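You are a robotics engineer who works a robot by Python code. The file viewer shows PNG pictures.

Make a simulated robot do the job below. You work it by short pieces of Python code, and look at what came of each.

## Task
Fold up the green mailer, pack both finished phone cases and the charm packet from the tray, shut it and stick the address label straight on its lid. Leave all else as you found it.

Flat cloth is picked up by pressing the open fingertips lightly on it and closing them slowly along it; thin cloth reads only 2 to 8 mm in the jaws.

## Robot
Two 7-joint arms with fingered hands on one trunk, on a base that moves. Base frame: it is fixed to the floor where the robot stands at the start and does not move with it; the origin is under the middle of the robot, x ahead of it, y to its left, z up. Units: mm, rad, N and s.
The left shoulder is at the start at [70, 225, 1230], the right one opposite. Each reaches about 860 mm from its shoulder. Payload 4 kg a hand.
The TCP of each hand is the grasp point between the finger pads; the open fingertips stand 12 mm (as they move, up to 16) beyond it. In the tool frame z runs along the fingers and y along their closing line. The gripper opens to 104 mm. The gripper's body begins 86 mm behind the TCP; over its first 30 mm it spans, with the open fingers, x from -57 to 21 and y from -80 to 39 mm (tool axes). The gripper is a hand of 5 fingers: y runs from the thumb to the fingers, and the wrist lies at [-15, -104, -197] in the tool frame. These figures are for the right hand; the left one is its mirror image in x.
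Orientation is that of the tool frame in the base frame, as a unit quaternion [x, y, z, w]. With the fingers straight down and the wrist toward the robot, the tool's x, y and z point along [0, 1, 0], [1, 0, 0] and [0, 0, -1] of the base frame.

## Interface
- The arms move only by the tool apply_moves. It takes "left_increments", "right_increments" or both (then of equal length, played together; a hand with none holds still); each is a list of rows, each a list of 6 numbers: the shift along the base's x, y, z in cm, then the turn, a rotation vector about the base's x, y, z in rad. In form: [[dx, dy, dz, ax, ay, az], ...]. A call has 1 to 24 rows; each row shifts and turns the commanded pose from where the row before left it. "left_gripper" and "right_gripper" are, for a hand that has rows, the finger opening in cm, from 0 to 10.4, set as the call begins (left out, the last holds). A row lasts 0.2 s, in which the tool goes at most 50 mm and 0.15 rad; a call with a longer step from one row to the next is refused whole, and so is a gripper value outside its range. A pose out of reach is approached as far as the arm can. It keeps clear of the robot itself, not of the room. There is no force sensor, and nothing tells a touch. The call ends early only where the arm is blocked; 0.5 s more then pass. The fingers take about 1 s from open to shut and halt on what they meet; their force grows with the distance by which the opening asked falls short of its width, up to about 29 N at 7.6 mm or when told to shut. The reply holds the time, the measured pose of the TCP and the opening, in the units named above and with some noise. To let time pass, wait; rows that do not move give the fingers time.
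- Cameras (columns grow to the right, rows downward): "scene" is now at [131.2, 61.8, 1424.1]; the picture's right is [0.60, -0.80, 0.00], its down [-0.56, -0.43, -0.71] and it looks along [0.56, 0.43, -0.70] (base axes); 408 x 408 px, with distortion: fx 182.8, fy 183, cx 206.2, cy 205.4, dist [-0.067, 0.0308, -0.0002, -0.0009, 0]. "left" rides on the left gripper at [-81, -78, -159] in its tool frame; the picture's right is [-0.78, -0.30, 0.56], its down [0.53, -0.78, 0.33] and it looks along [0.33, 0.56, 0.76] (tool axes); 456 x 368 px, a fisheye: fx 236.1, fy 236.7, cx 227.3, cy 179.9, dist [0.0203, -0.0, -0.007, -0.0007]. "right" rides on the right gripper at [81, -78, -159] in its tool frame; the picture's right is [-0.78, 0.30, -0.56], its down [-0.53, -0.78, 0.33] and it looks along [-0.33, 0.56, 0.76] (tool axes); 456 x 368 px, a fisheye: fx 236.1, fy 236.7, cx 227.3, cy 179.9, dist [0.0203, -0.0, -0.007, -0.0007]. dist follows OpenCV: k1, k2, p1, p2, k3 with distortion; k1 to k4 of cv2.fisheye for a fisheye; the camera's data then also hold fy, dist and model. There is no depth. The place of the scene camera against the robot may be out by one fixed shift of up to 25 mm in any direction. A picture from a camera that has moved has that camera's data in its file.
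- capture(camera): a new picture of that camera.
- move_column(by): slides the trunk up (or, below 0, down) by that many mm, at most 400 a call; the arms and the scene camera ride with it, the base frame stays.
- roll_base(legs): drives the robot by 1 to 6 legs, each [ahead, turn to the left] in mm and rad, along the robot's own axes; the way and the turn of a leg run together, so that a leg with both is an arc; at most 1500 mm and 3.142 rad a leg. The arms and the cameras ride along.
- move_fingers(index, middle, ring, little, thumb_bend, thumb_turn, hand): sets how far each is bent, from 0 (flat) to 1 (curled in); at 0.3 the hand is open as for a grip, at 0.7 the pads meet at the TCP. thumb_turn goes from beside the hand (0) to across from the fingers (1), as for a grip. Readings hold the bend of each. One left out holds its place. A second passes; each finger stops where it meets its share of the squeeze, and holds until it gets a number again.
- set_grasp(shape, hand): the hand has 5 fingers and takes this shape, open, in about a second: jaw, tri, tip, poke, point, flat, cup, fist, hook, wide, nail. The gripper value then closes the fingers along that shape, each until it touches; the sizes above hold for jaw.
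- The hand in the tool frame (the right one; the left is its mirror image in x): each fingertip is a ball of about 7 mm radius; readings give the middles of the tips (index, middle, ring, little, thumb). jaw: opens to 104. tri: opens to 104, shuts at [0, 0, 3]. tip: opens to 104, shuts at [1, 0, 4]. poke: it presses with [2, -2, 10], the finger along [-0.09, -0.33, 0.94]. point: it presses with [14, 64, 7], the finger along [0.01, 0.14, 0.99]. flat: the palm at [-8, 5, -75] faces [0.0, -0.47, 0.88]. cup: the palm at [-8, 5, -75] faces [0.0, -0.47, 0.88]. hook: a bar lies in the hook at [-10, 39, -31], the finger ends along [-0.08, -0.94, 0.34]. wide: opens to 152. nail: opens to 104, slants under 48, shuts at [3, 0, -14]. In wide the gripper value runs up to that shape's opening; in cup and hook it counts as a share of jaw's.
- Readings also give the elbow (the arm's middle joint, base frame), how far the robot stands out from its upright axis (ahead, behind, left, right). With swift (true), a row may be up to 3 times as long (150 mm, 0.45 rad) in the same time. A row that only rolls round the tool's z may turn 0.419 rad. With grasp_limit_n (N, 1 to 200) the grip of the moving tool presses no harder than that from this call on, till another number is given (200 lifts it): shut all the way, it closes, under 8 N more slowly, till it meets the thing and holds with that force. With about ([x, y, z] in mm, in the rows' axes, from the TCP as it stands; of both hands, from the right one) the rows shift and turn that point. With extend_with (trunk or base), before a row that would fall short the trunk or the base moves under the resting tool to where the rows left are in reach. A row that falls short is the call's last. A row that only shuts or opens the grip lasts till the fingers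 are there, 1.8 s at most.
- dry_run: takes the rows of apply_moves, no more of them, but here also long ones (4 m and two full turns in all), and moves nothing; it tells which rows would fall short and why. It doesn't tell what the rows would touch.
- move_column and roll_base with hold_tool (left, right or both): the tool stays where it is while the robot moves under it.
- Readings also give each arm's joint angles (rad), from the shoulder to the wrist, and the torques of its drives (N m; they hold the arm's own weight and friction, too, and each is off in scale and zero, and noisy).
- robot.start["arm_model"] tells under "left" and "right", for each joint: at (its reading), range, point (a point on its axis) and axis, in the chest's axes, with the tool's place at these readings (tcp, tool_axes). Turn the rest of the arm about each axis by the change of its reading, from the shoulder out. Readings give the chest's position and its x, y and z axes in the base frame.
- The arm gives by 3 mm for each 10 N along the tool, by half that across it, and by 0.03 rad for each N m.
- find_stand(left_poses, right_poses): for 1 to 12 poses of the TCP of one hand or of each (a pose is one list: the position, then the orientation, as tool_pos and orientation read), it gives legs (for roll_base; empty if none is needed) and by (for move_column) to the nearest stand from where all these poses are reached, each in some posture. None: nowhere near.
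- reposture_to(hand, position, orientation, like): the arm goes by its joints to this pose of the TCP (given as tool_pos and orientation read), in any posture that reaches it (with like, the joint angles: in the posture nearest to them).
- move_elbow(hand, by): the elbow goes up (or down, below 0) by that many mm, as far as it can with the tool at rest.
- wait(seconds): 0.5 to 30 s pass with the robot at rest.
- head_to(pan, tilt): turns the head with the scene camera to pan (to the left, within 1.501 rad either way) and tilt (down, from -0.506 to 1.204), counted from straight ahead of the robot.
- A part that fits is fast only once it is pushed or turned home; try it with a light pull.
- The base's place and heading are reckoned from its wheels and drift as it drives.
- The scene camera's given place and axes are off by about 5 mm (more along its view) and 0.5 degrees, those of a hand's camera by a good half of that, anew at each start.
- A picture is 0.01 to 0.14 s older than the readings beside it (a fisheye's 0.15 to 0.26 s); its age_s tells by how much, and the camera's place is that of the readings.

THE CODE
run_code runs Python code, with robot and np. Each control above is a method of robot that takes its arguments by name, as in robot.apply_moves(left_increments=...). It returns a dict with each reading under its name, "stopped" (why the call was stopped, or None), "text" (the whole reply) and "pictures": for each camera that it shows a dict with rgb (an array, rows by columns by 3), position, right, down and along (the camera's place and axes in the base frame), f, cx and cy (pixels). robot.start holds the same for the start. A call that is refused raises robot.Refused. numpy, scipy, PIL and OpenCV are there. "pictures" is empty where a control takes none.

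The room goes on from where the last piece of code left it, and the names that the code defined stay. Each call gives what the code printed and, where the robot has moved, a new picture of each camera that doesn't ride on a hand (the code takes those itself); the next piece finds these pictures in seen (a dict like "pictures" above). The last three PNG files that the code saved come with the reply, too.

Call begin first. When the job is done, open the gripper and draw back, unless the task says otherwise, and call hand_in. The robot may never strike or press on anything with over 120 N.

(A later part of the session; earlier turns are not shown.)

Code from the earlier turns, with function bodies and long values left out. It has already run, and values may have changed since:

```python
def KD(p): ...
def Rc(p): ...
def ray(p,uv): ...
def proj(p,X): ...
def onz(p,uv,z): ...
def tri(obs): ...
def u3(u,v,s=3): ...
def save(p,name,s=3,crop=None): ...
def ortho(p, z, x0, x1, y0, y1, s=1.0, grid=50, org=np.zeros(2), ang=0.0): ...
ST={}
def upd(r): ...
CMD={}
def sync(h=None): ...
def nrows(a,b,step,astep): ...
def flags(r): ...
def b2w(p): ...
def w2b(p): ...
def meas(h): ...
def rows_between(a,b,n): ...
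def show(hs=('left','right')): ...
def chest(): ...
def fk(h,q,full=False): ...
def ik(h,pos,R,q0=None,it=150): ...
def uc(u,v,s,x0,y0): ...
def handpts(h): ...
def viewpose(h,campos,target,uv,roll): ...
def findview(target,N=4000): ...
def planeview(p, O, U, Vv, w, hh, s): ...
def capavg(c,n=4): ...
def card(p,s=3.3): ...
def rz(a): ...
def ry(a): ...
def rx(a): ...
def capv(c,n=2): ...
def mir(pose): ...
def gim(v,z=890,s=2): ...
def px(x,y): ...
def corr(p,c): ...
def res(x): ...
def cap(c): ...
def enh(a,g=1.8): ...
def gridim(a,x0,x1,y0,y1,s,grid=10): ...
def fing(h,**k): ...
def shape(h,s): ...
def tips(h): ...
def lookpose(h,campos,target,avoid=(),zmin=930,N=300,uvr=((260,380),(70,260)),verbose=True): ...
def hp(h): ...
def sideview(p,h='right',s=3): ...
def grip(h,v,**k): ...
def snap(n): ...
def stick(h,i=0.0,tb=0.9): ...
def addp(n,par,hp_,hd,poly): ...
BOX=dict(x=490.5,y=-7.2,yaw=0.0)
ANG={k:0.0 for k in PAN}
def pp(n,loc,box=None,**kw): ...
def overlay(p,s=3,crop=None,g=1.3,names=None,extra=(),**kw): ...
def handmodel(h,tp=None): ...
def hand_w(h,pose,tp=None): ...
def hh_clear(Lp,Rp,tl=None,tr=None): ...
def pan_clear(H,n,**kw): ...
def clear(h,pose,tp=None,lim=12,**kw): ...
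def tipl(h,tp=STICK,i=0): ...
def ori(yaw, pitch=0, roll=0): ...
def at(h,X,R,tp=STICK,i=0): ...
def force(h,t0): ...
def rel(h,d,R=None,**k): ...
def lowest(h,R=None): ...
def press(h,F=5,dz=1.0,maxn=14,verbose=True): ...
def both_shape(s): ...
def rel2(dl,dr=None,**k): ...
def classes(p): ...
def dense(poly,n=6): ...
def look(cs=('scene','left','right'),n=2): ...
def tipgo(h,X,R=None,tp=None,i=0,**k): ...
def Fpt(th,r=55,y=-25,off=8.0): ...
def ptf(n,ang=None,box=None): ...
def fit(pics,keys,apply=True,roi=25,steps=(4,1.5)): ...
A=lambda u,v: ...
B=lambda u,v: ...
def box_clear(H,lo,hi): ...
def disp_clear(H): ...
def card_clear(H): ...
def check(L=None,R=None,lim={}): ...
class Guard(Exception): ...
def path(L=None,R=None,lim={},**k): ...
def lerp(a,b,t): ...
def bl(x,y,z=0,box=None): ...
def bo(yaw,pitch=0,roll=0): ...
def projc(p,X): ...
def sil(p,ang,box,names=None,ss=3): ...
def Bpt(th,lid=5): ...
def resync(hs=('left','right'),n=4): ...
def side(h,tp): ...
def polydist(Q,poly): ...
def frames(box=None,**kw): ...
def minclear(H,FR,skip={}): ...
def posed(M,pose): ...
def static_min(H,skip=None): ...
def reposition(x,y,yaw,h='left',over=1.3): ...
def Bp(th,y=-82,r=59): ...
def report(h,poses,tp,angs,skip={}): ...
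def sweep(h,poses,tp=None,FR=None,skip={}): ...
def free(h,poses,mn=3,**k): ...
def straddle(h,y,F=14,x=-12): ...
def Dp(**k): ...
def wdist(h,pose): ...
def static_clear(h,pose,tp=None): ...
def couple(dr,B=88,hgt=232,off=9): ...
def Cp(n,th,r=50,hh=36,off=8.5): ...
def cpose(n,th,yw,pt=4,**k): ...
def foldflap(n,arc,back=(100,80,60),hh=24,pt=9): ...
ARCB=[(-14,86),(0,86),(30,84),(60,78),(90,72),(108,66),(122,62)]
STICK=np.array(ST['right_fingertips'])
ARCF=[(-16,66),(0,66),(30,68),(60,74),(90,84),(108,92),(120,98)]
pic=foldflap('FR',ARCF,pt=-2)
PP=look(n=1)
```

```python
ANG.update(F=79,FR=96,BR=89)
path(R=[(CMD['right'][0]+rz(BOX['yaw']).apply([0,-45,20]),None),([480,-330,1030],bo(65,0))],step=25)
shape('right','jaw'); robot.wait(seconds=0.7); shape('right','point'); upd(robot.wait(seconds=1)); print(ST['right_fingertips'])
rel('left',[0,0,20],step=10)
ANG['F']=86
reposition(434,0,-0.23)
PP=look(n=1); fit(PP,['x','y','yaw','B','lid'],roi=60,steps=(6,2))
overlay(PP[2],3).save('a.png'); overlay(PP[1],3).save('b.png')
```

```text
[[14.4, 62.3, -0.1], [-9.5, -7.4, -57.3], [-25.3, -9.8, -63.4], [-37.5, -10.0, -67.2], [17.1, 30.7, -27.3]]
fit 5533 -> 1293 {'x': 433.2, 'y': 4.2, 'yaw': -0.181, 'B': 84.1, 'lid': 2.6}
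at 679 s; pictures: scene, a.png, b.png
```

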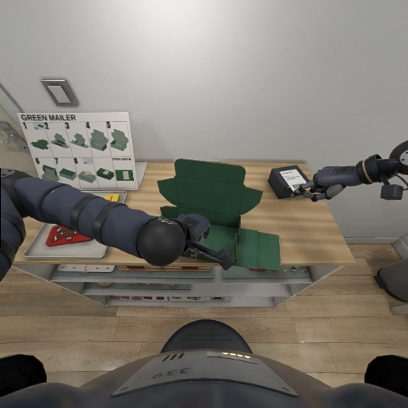

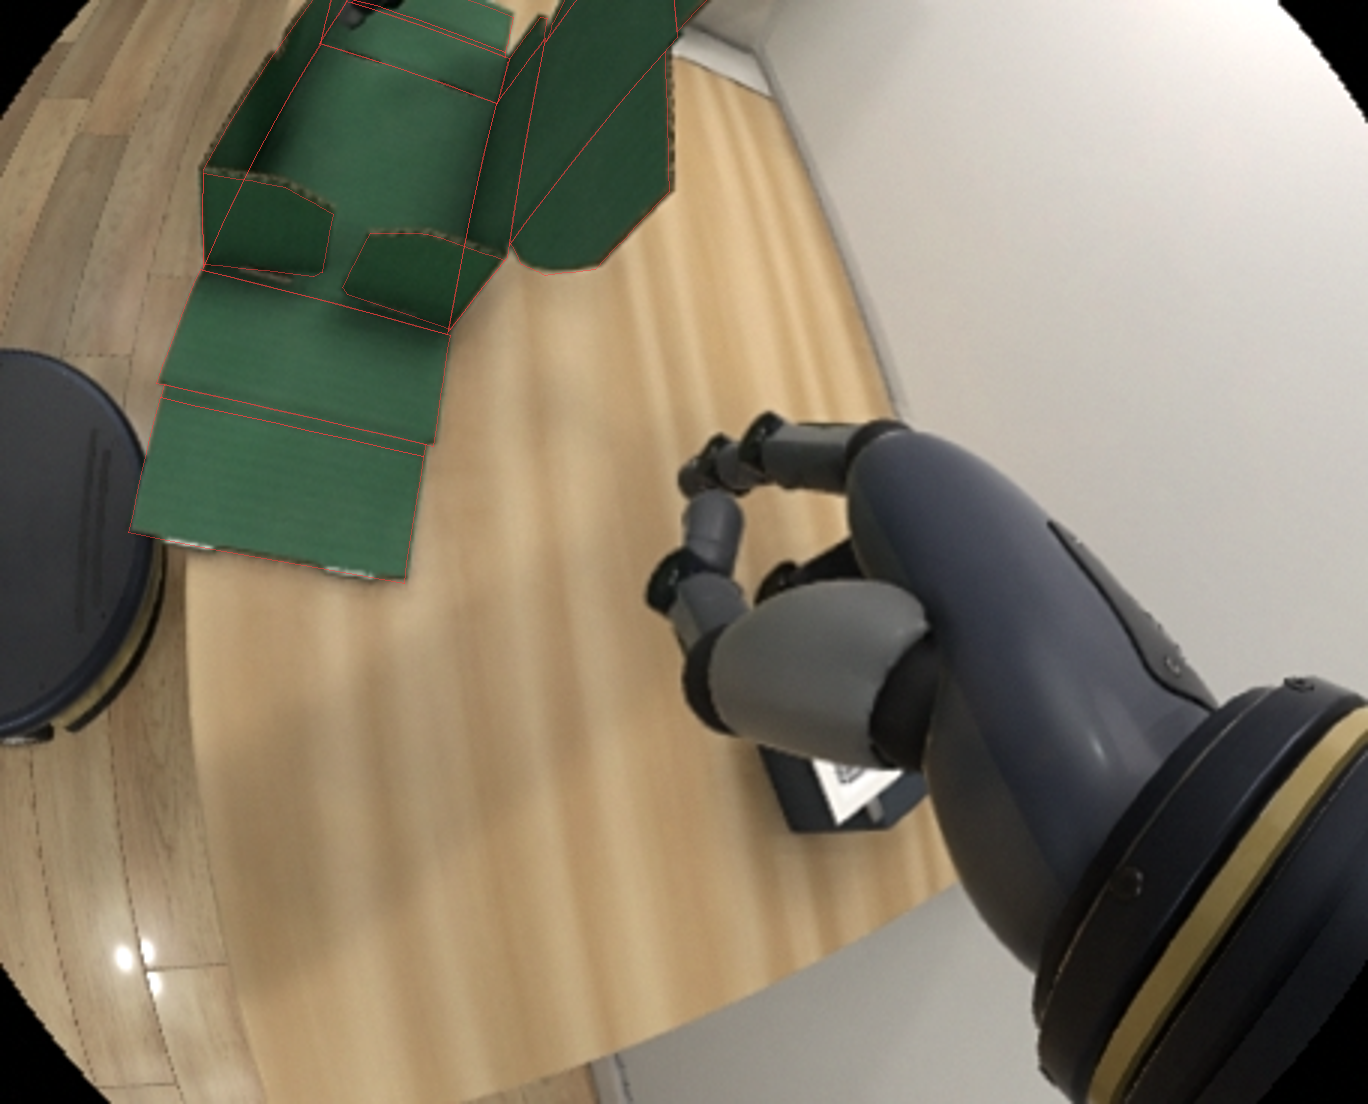

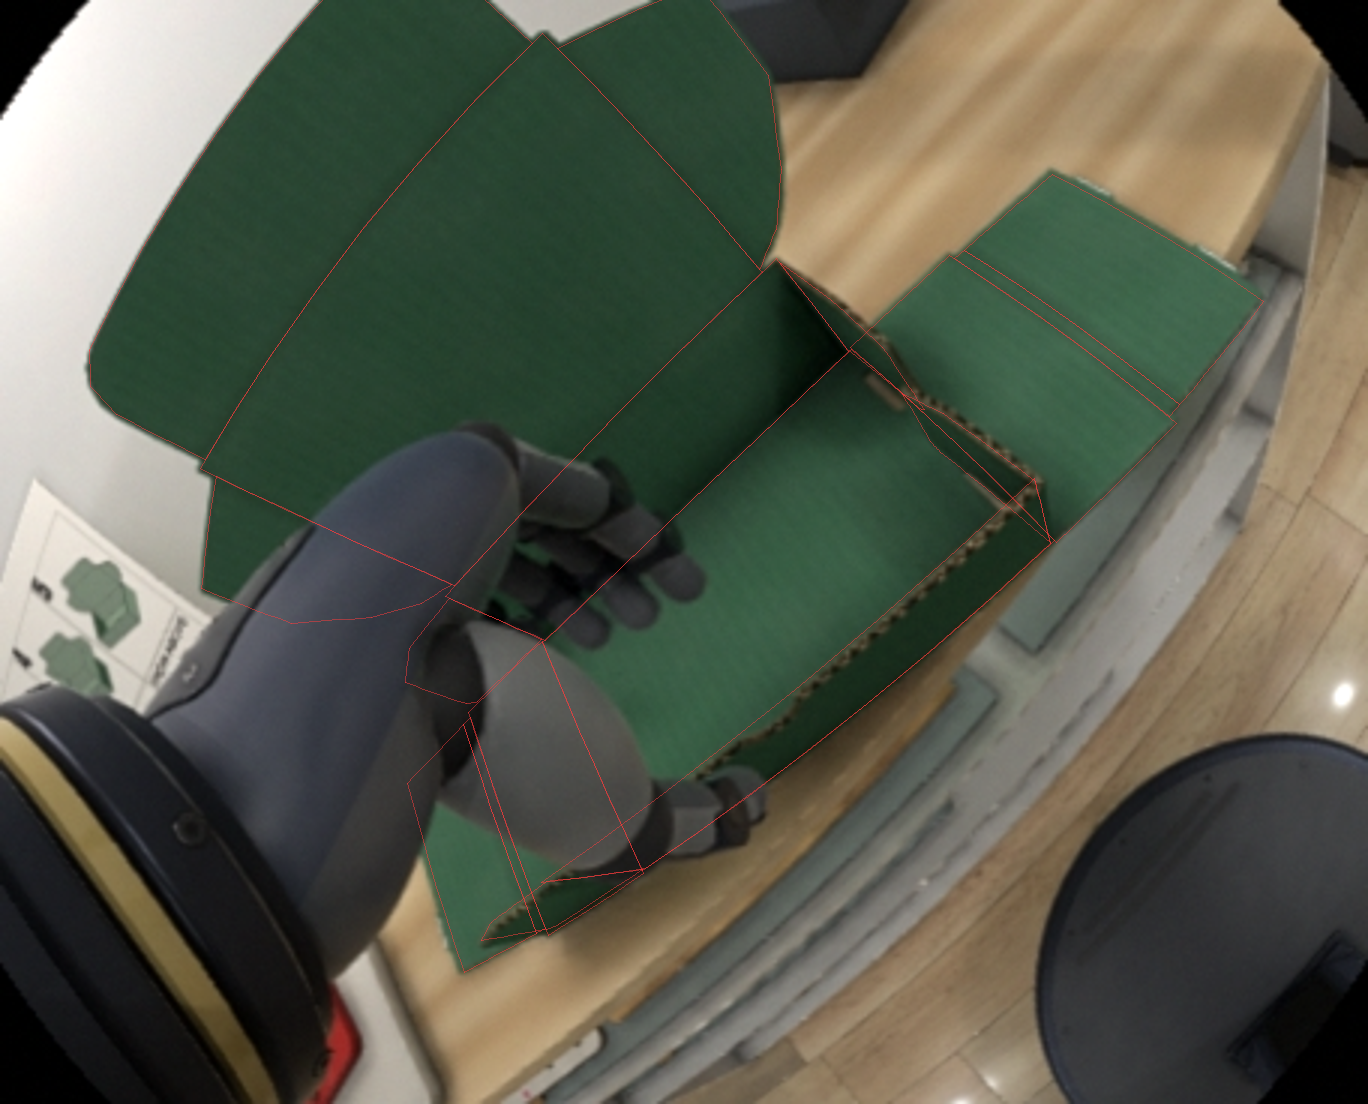

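```python
ANG['F']=85
tl=straddle('left',52); print(force('left',tl))
POINT=np.array(ST['right_fingertips'])
def sang(S,a,phi): return {'O'+S:a,'G'+S:phi/2,'I'+S:phi/2}
def Sp(S,a,phi,x,d,off=8.5):
    s=1 if S=='L' else -1
    return pp('I'+S,[x,s*(187.5+d),-off],**sang(S,a,phi))
def spose(S,a,phi,x,d,yw,pt):
    h='left' if S=='L' else 'right'; s=-1 if h=='left' else 1
    return at(h,Sp(S,a,phi,x,d),bo(yw*s,pt),POINT)
SW=[(-10,0,-53,44,55,-62),(5,0,-53,44,55,-60),(18,0,-50,42,55,-52),(32,0,-42,40,60,-42),(46,0,-30,40,70,-40),(60,0,-18,40,80,-40),(75,0,-12,42,88,-40),(89,3,-12,44,90,-40),(90,30,-12,44,90,-35),(90,60,-12,42,90,-25),(90,90,-12,40,90,-12),(88,112,-12,40,90,-5)]
report('right',[spose('R',*w) for w in SW],POINT,[sang('R',max(0,w[0]),w[1]) for w in SW],{'IR':[8,9]})
print([round(wdist('right',spose('R',*w))) for w in SW]); print([Sp('R',*w[:4]).round() for w in SW[:3]])
```

```text
[-0.679  1.674 15.469]
{'OR': 0, 'GR': 0.0, 'IR': 0.0} pan 11.0 ('IR', 6) stat 6.9 hh 251 [-0.38  0.05  0.52  1.39  2.05 -1.47 -2.07] 0.0
{'OR': 5, 'GR': 0.0, 'IR': 0.0} pan -6.1 ('IR', 7) stat 7.9 hh 237 [-0.44  0.06  0.53  1.56  2.04 -1.41 -1.96] 0.0
{'OR': 18, 'GR': 0.0, 'IR': 0.0} pan -4.7 ('IR', 7) stat 17.0 hh 220 [-0.53  0.09  0.51  1.81  1.94 -1.26 -1.76] 0.0
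{'OR': 32, 'GR': 0.0, 'IR': 0.0} pan -3.2 ('IR', 7) stat 32.9 hh 202 [-0.55  0.23  0.46  2.    1.78 -1.18 -1.48] 0.0
{'OR': 46, 'GR': 0.0, 'IR': 0.0} pan 1.8 ('IR', 7) stat 54.6 hh 186 [-0.43  0.41  0.37  1.99  1.8  -1.22 -1.37] 0.0
{'OR': 60, 'GR': 0.0, 'IR': 0.0} pan 7.3 ('IR', 7) stat 70.2 hh 172 [-0.27  0.56  0.21  1.91  1.88 -1.25 -1.35] 0.0
{'OR': 75, 'GR': 0.0, 'IR': 0.0} pan 12.2 ('IR', 7) stat 85.7 hh 156 [-0.1   0.64  0.05  1.86  1.93 -1.27 -1.33] 0.0
{'OR': 89, 'GR': 1.5, 'IR': 1.5} pan 16.8 ('IR', 7) stat 94.2 hh 137 [-0.03  0.64 -0.05  1.88  1.9  -1.23 -1.28] 0.0
{'OR': 90, 'GR': 15.0, 'IR': 15.0} pan 20.6 ('IR', 7) stat 97.9 hh 121 [ 0.05  0.7  -0.18  1.94  1.82 -1.13 -1.16] 0.0
{'OR': 90, 'GR': 30.0, 'IR': 30.0} pan 21.3 ('IR', 7) stat 95.0 hh 100 [ 0.23  0.86 -0.46  2.    1.71 -0.98 -0.96] 0.0
{'OR': 90, 'GR': 45.0, 'IR': 45.0} pan 18.9 ('IR', 72) stat 76.7 hh 89 [ 0.47  0.9  -0.71  2.05  1.49 -1.02 -0.68] 0.0
{'OR': 88, 'GR': 56.0, 'IR': 56.0} pan 10.4 ('IR', 72) stat 61.7 hh 90 [ 0.6   0.9  -0.86  2.05  1.4  -1.07 -0.56] 0.0
[517, 483, 427, 379, 383, 402, 416, 411, 396, 379, 367, 366]
[array([ 340., -211.,  853.]), array([ 339., -214.,  884.]), array([ 343., -209.,  910.])]
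at 686 s; pictures: scene
```

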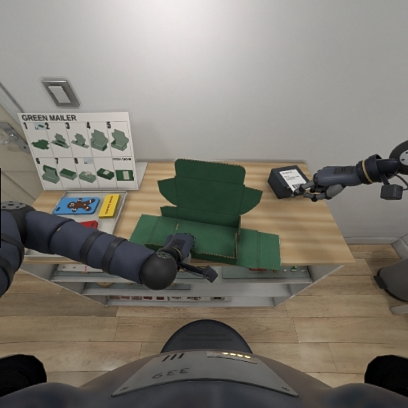

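```python
P0=spose('R',*SW[0]); d=np.array([-0.7,-0.7,0])
free('right',[([400,-330,1000],bo(58,-30)),(P0[0]+d*50+[0,0,90],P0[1]),(P0[0]+d*50,P0[1])],lim=dict(table=3),step=30)
free('right',[P0],lim=dict(table=3),step=10); show(['right'])
for w in SW[1:6]:
    p=spose('R',*w); path(R=[p],step=7,astep=0.05,lim=dict(table=3)); print(w[:2],(meas('right')[0]-p[0]).round(1),ST['right_fingertips'][0],force('left',tl).round(1))
PP=look(n=1); ANG.update(sang('R',60,0)); fit(PP,['x','y','yaw','OR','IR'],roi=50)
overlay(PP[2],2).save('a.png'); overlay(PP[1],3).save('b.png')
```

```text
right pos [ 331.4 -242.   800. ] err [ 1.9 -0.5  2.3] rerr [-0.    -0.002 -0.008] open 0.2 q [-0.44, 0.178, 0.349, 1.396, 2.243, -1.335, -2.155] elb [ -51. -295.  967.]
(5, 0) [ 1.6 -0.6  2.7] [14.2, 62.0, -0.1] [-1.4  1.  14.7]
(18, 0) [1.  0.7 1.9] [14.1, 60.9, -1.2] [-0.4  0.9 14.9]
(32, 0) [2.6 0.4 2.6] [14.0, 63.5, -0.4] [-0.7  0.7 15.4]
(46, 0) [ 1.6 -0.1  2.4] [12.9, 62.1, 0.3] [-1.2  1.4 15.8]
(60, 0) [ 2.7 -0.3  3. ] [14.0, 62.6, 0.3] [-0.4  0.8 15.1]
fit 2555 -> 1839 {'x': 434.1, 'y': 4.5, 'yaw': -0.179, 'OR': 53.2, 'IR': 21.3}
at 700 s; pictures: scene, a.png, b.png
```

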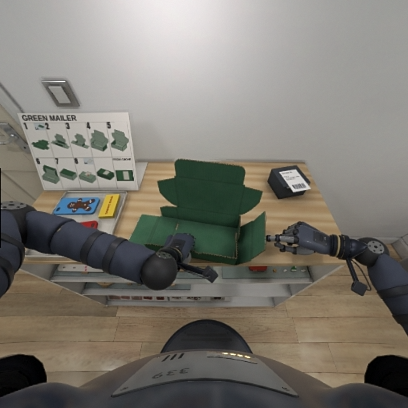

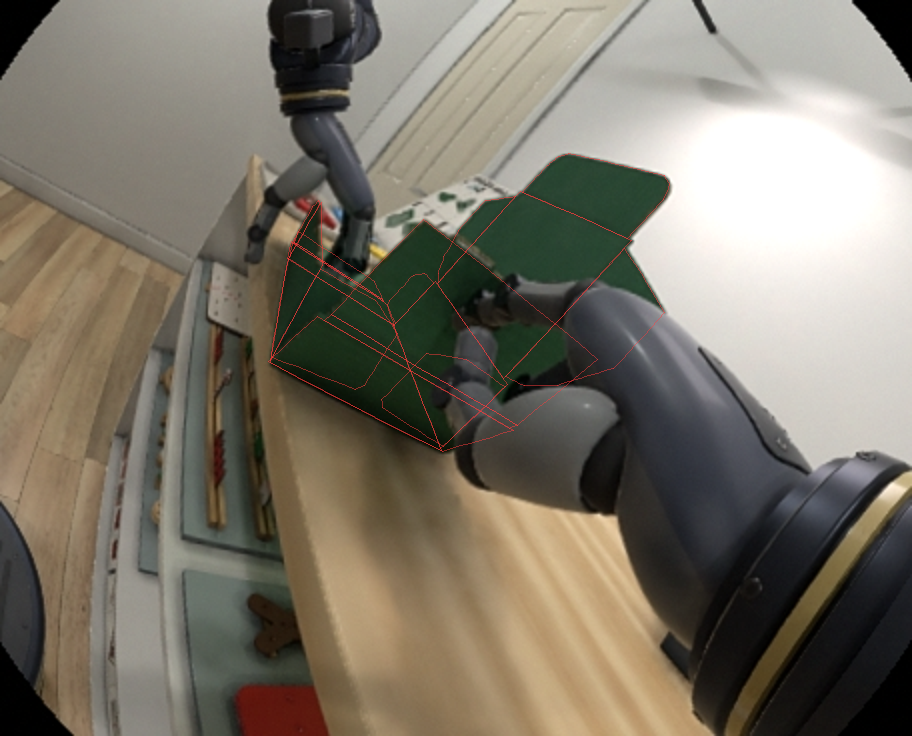

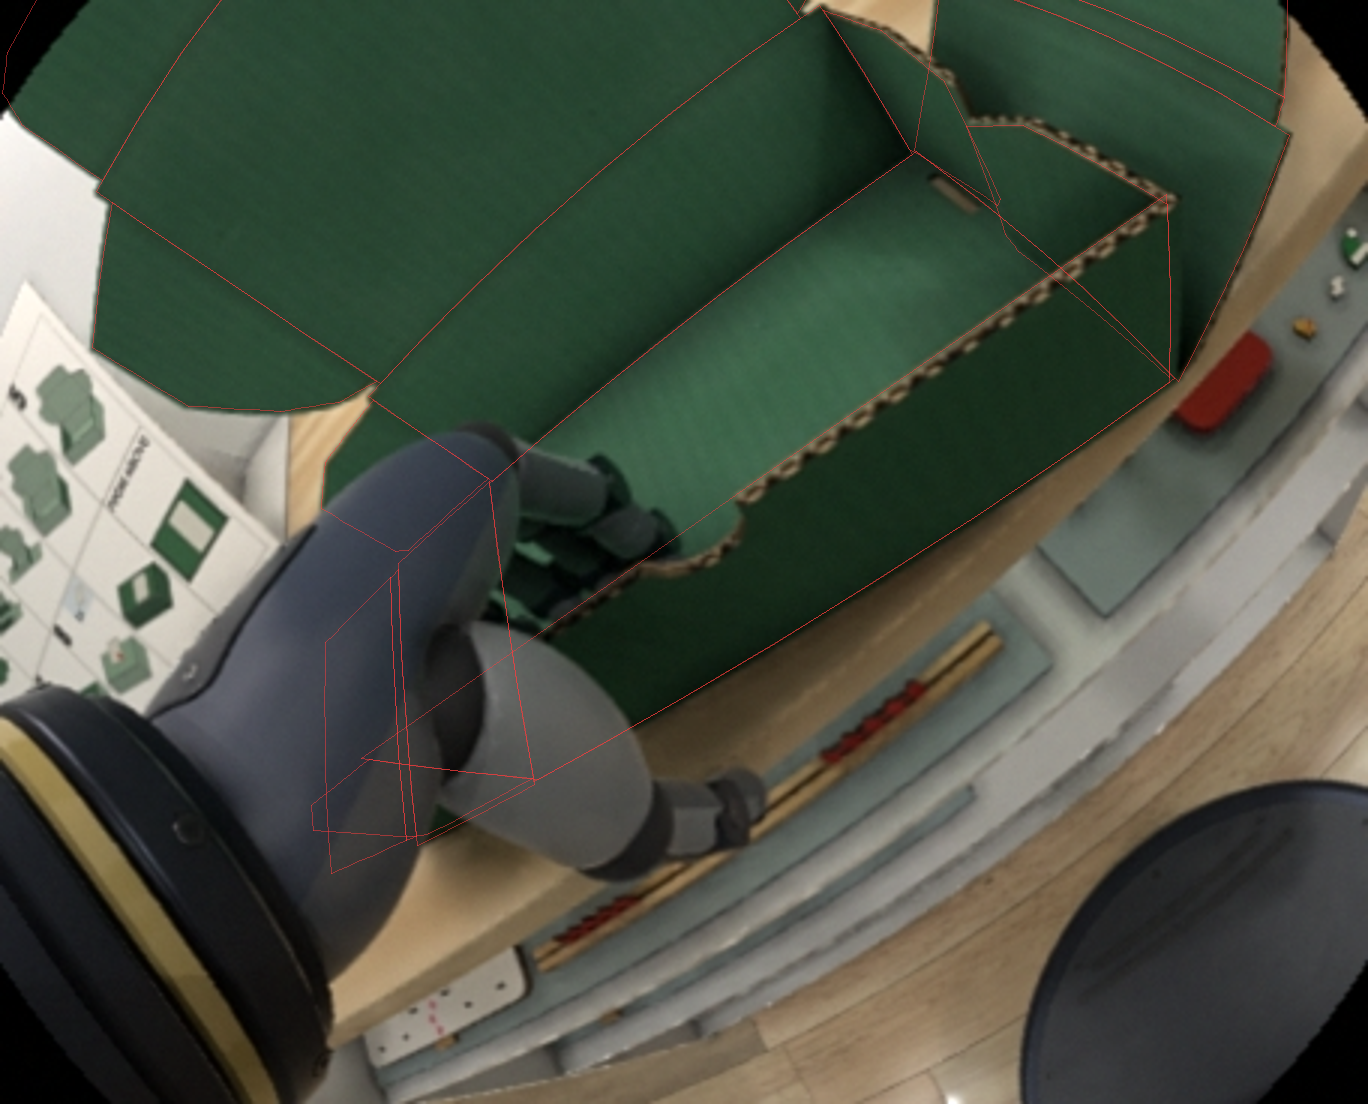

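```python
CMD['right']=(CMD['right'][0]+[2,0,2.5],CMD['right'][1])
for w in SW[6:10]:
    p=spose('R',*w); path(R=[p],step=7,astep=0.05); print(w[:2],(meas('right')[0]-p[0]).round(1),ST['right_fingertips'][0],force('left',tl).round(1))
PP=look(n=1); ANG.update(sang('R',88,64)); fit(PP,['x','y','yaw','OR','GR','IR','B'],roi=50)
overlay(PP[2],2).save('a.png'); overlay(PP[1],3).save('b.png'); overlay(PP[0],6,(150,140,330,290)).save('c.png')
```

```text
(75, 0) [-0.2  0.4 -0.4] [14.0, 62.6, 0.3] [-0.1  1.  14.8]
(89, 3) [-0.5 -1.6  0.2] [13.6, 62.1, -0.5] [-0.3  0.9 15. ]
(90, 30) [-1.1 -0.8 -1.3] [13.6, 62.1, -0.5] [-0.   0.3 15.6]
(90, 60) [-1.2  0.4 -0.4] [13.6, 63.0, 0.7] [ 0.   1.1 15.3]
fit 3163 -> 2752 {'x': 433.5, 'y': 3.7, 'yaw': -0.175, 'OR': 91.2, 'GR': 32.3, 'IR': 31.0, 'B': 84.0}
at 706 s; pictures: scene, a.png, b.png, c.png
```

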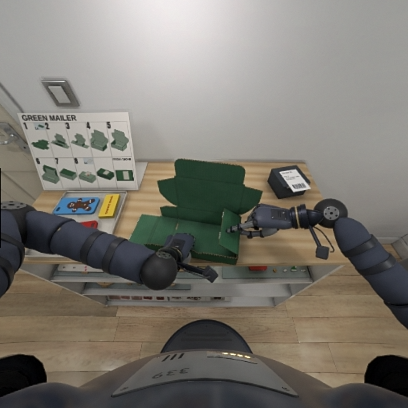

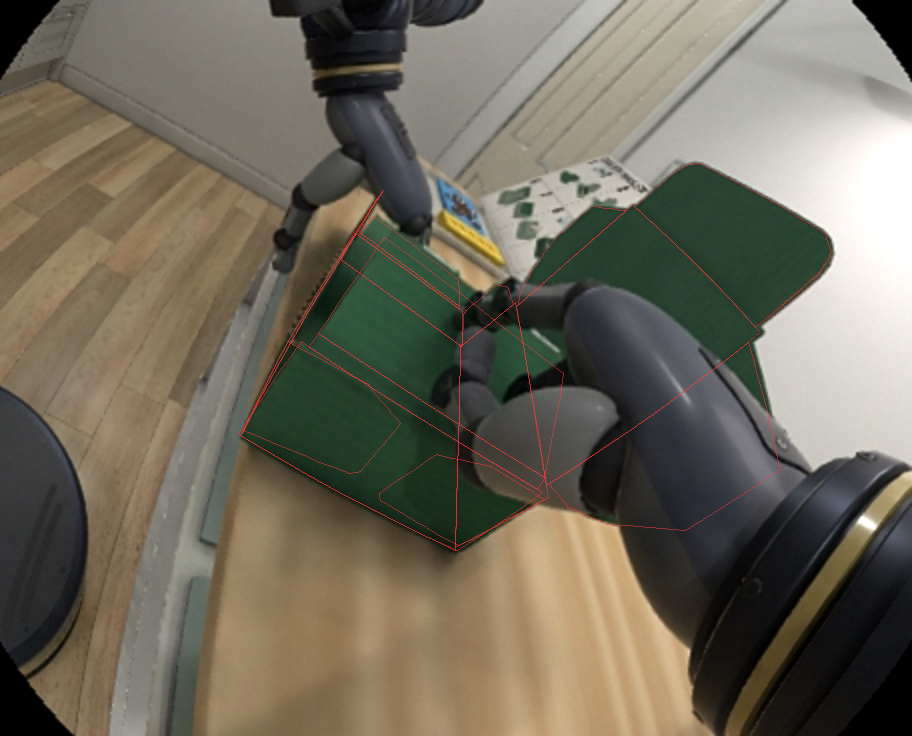

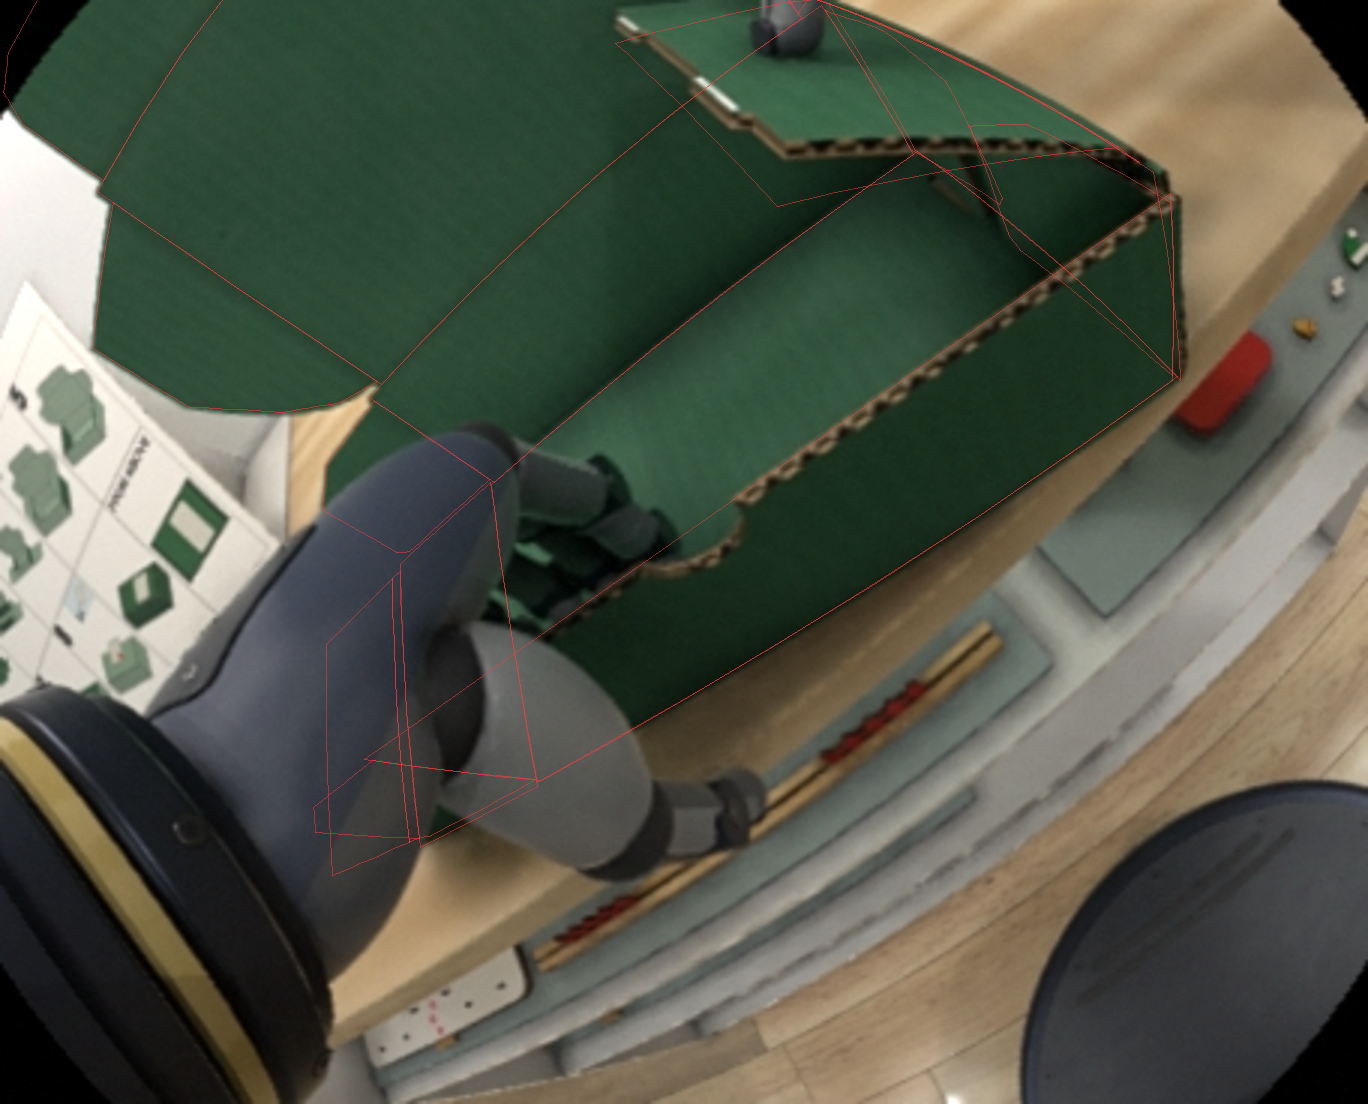

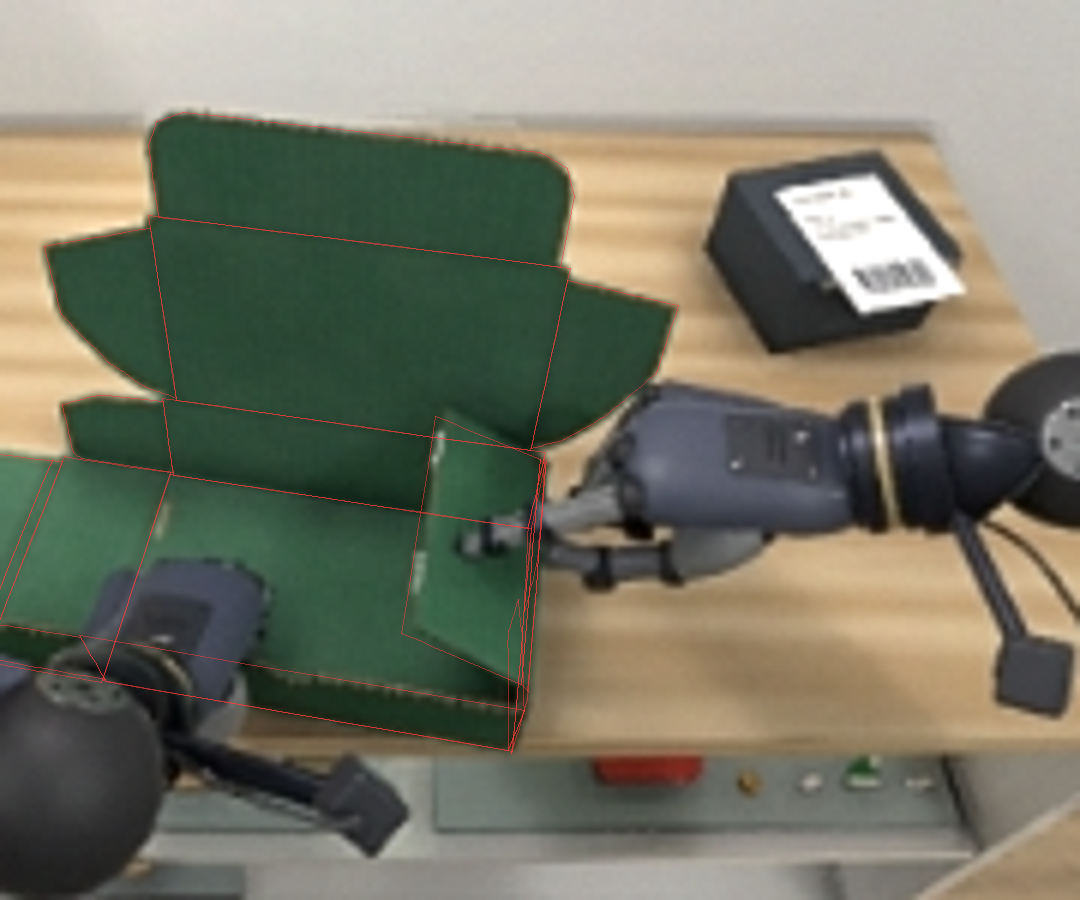

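```python
for w in SW[10:]:
    p=spose('R',*w); path(R=[p],step=6,astep=0.05); print(w[:2],(meas('right')[0]-p[0]).round(1),ST['right_fingertips'][0],force('left',tl).round(1))
PP=look(n=1); ANG.update(sang('R',86,110))
overlay(PP[2],2).save('a.png'); overlay(PP[1],3).save('b.png'); overlay(PP[0],6,(150,140,330,290)).save('c.png')
```

```text
(90, 90) [-0.9 -0.1 -0.5] [14.2, 63.4, -0.1] [-0.5  1.3 15.8]
(88, 112) [-1.   0.5  1.3] [14.0, 61.7, -0.2] [-0.8  0.8 15.7]
at 709 s; pictures: scene, a.png, b.png, c.png
```

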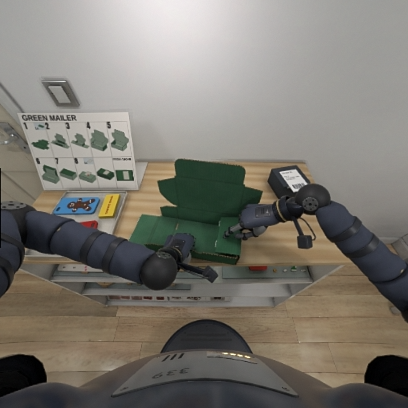

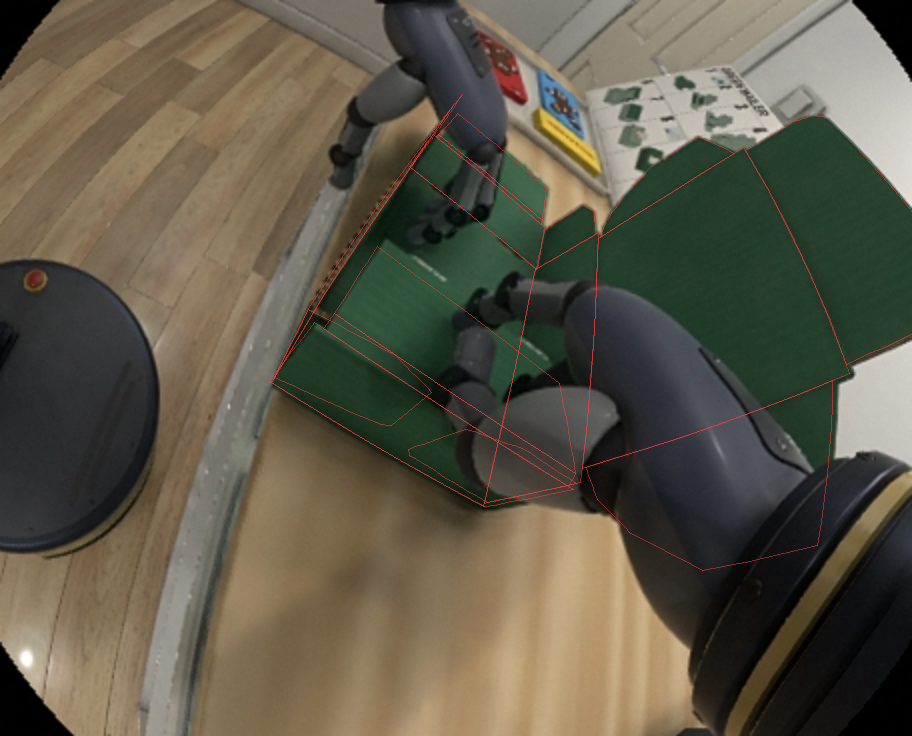

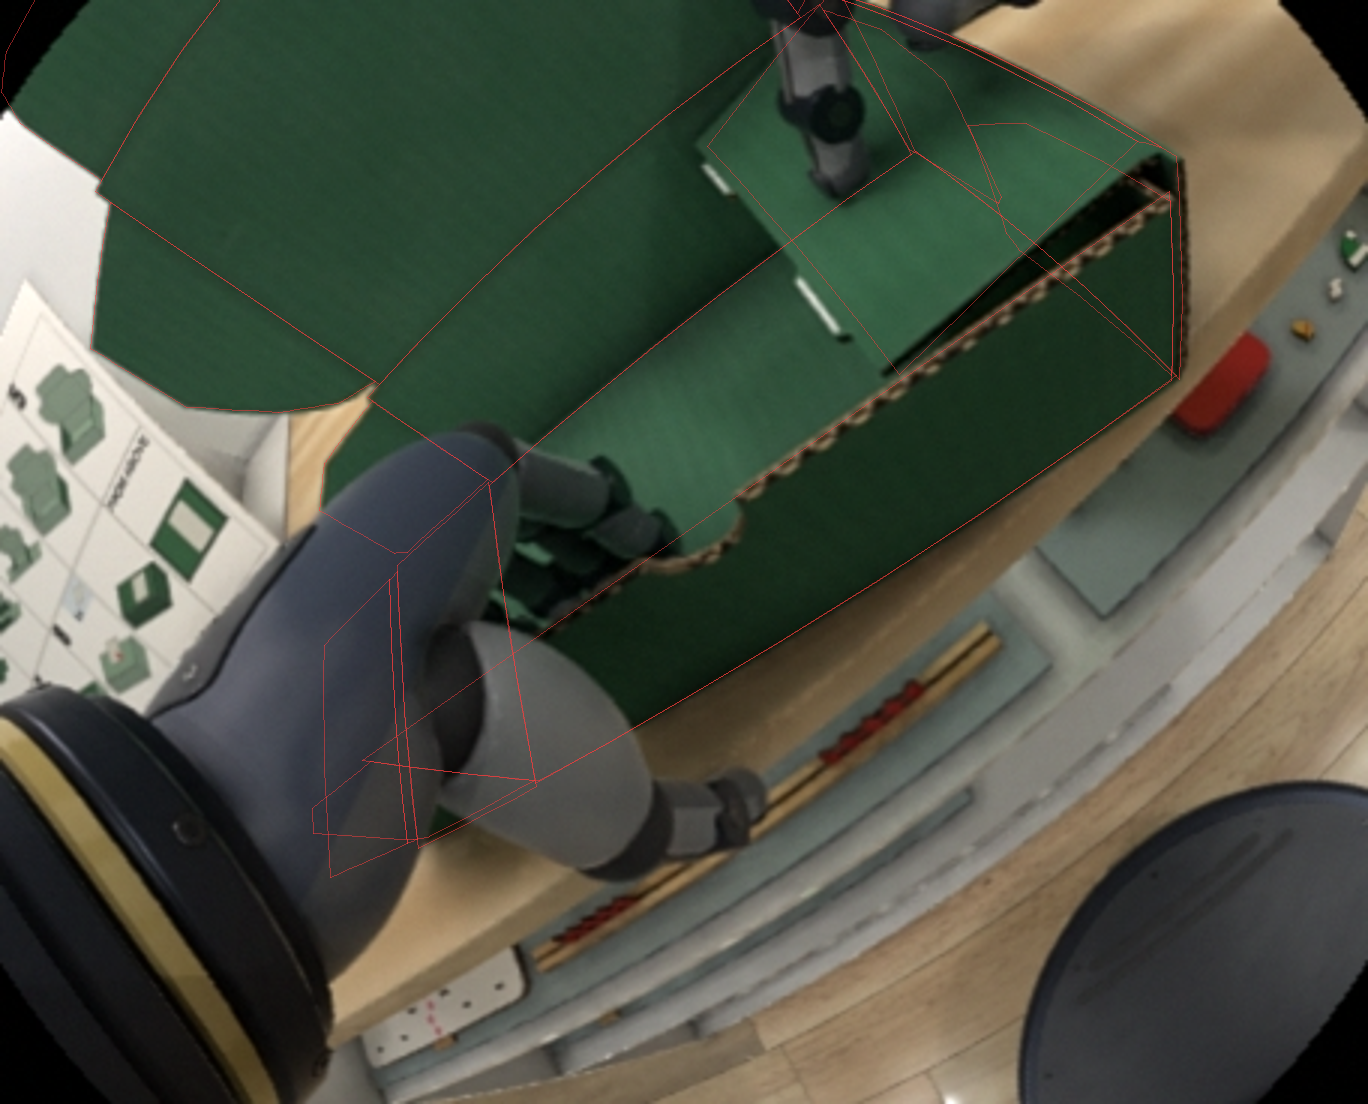

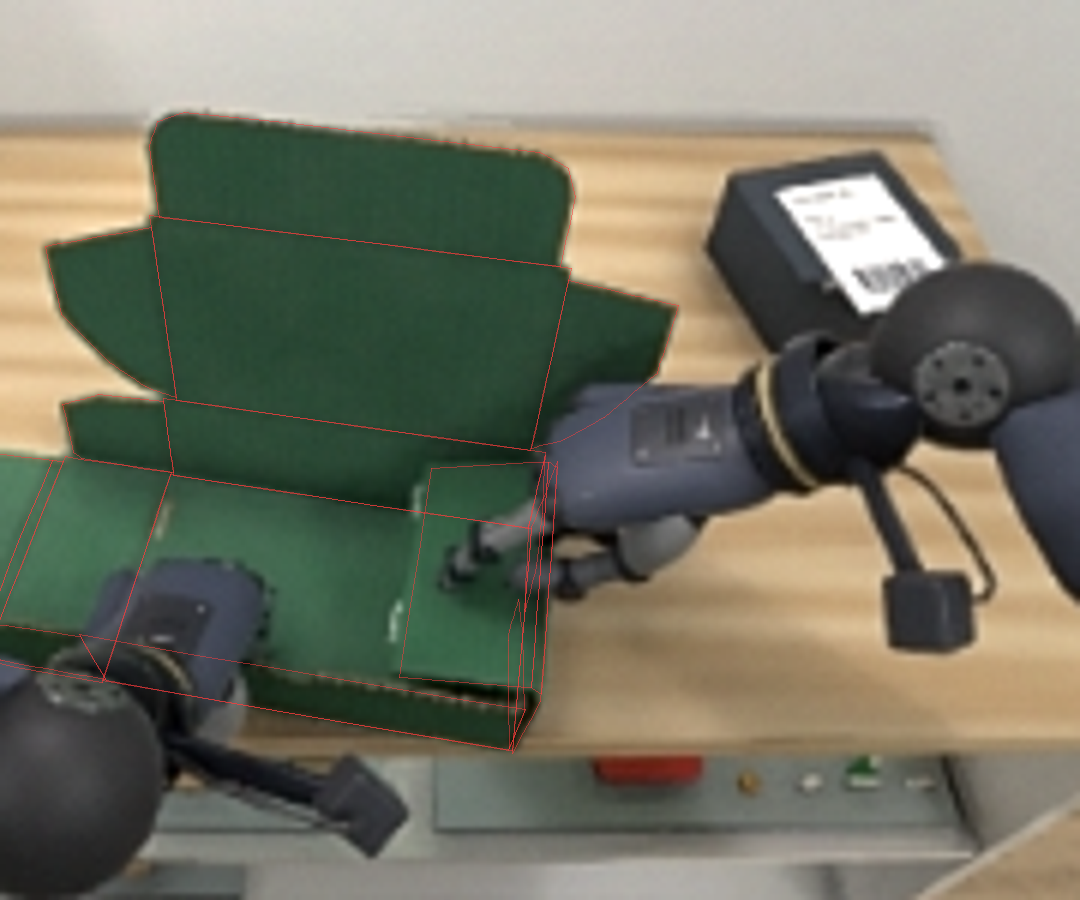

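```python
SW2=[(87,124,-12,42,90,5),(86,136,-12,44,90,12)]
report('right',[spose('R',*w) for w in SW2],POINT,[sang('R',w[0],w[1]) for w in SW2],{'IR':[8,9]})
for w in SW2:
    p=spose('R',*w); path(R=[p],step=4,astep=0.05); print(w[:2],(meas('right')[0]-p[0]).round(1),ST['right_fingertips'][0],force('left',tl).round(1))
PP=look(n=1); ANG.update(sang('R',82,134))
overlay(PP[2],2).save('a.png'); overlay(PP[1],3).save('b.png'); overlay(PP[0],6,(150,140,330,290)).save('c.png')
```

```text
{'OR': 87, 'GR': 62.0, 'IR': 62.0} pan 8.4 ('GR', 72) stat 52.5 hh 91 [ 0.85  0.88 -1.09  2.06  1.33 -1.15 -0.38] 0.0
{'OR': 86, 'GR': 68.0, 'IR': 68.0} pan 4.4 ('IR', 72) stat 43.1 hh 94 [ 0.99  0.84 -1.25  2.05  1.3  -1.21 -0.28] 0.0
(87, 124) [0.3 0.8 2.5] [13.6, 63.8, 0.1] [ 0.2  0.  14.5]
(86, 136) [-0.5  1.4  0.9] [14.3, 62.0, -0.4] [ 0.4 -0.4 14.4]
at 712 s; pictures: scene, a.png, b.png, c.png
```

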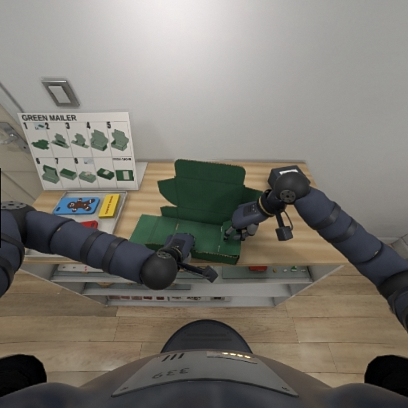

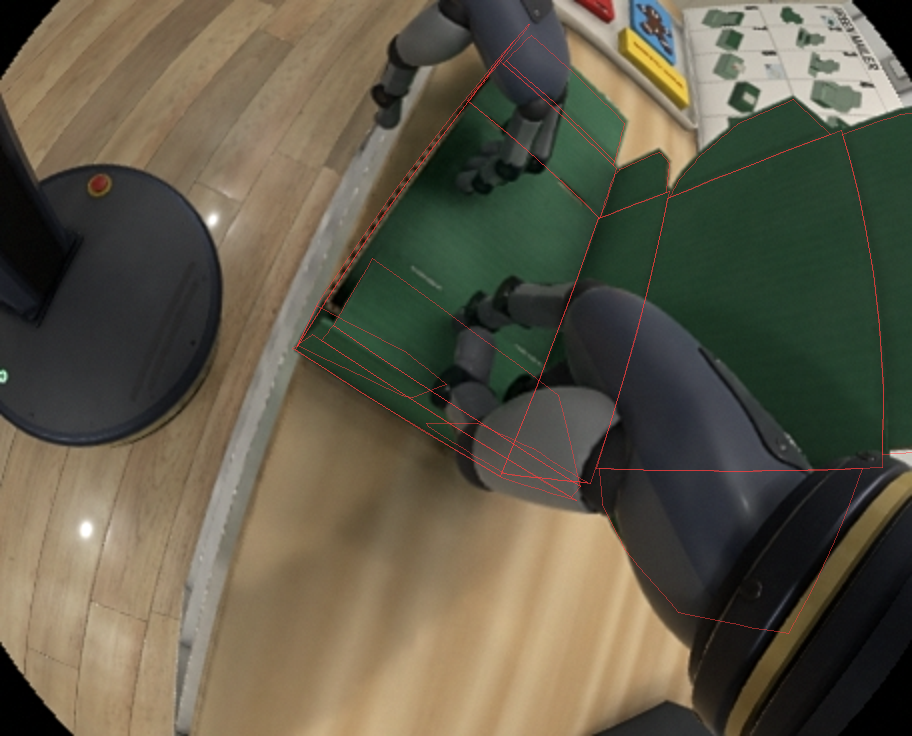

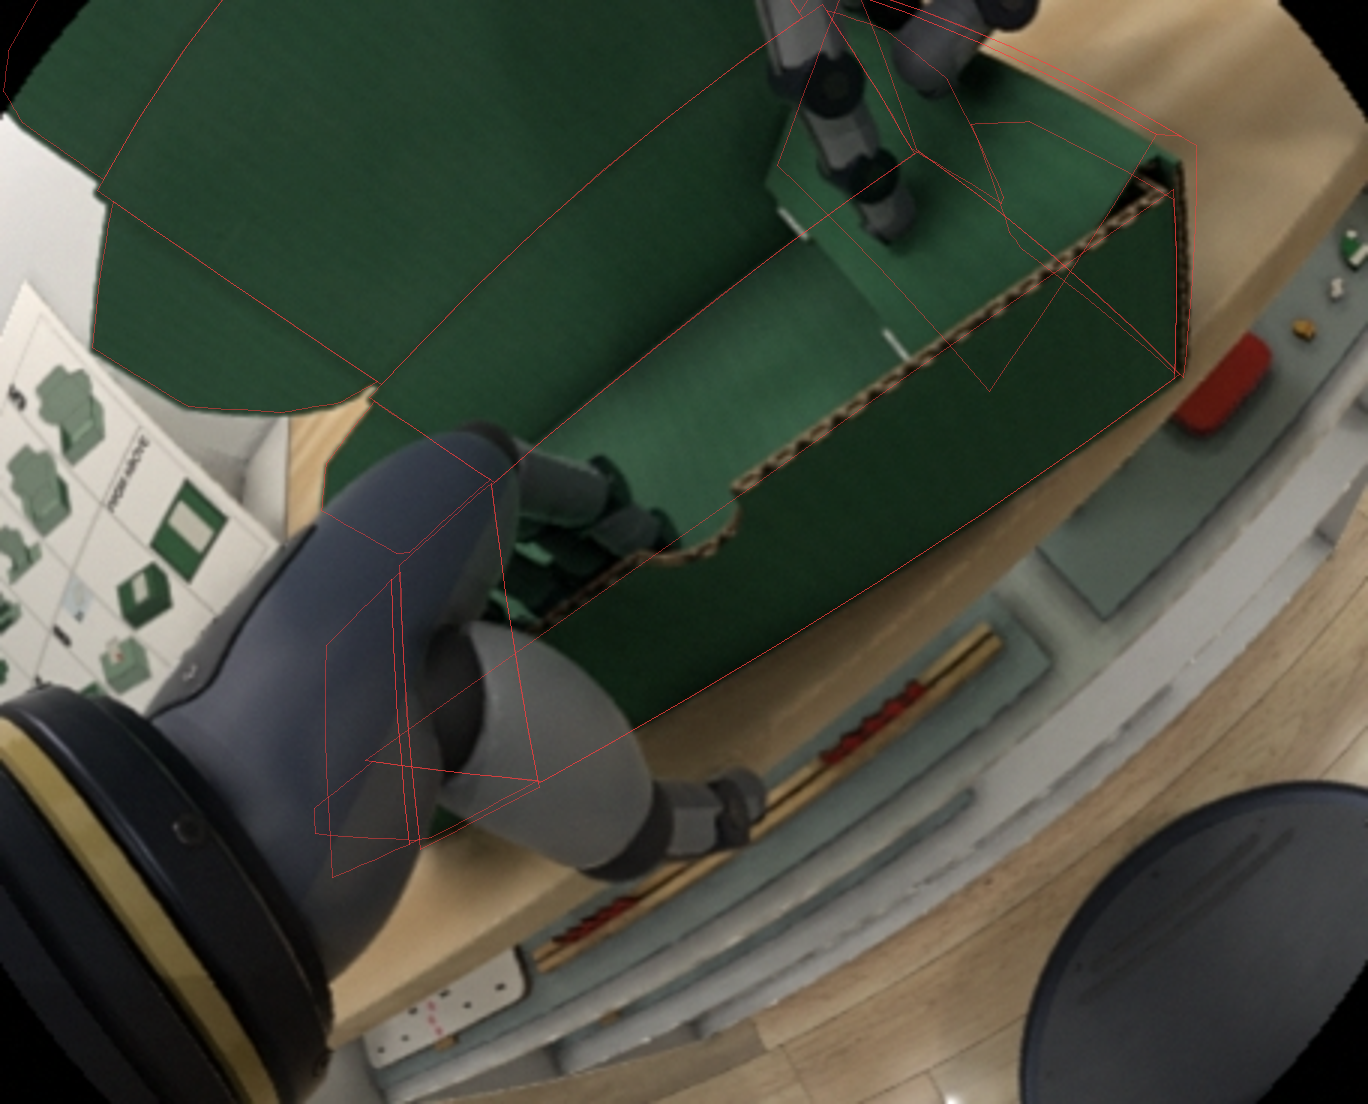

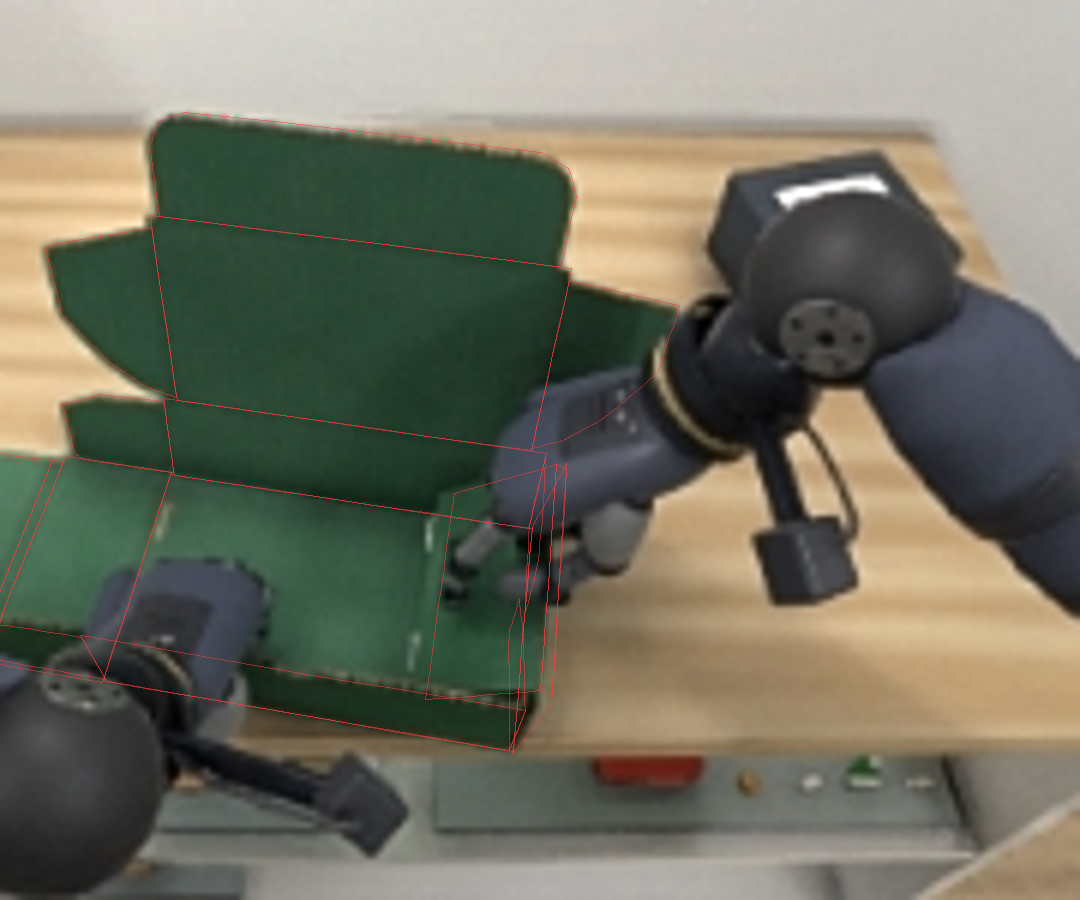

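```python
import inspect
show()
print(BOX, ANG)
ps=look(['scene','left','right'],2) if True else None
save(ps[0],'a.png',4,(150,140,330,290))
save(ps[1],'b.png',2)
save(ps[2],'c.png',2)
```

```text
left pos [372.1  55.6 893.3] err [ 1.9 -1.4  8. ] rerr [-0.002 -0.025 -0.003] open 49.6 q [1.141, 0.585, -1.918, 2.306, 0.202, -1.51, 1.738] elb [ 330.  386. 1144.]
right pos [ 412.3 -125.9  944.4] err [-0.5  1.3  0.8] rerr [ 0.001 -0.009 -0.005] open 96.1 q [0.593, 0.656, -0.74, 2.059, 1.117, -1.546, -0.408] elb [ 231. -419. 1056.]
{'x': np.float64(433.5130395683914), 'y': np.float64(3.72389899668283), 'yaw': np.float64(-0.17514559649658504), 'z': 0, 'pitch': 0, 'roll': 0} {'base': 0.0, 'F': 85, 'B': np.float64(84.04773858820852), 'lid': np.float64(2.5613653732327593), 'T': 0.0, 'FL': 0.0, 'BL': 0.0, 'OL': 0.0, 'GL': 0.0, 'IL': 0.0, 'DL': np.float64(0.7225496572930289), 'FR': 96, 'BR': 89, 'OR': 82, 'GR': 67.0, 'IR': 67.0, 'DR': np.float64(-14.711421683810592)}
at 712 s; pictures: scene, a.png, b.png, c.png
```

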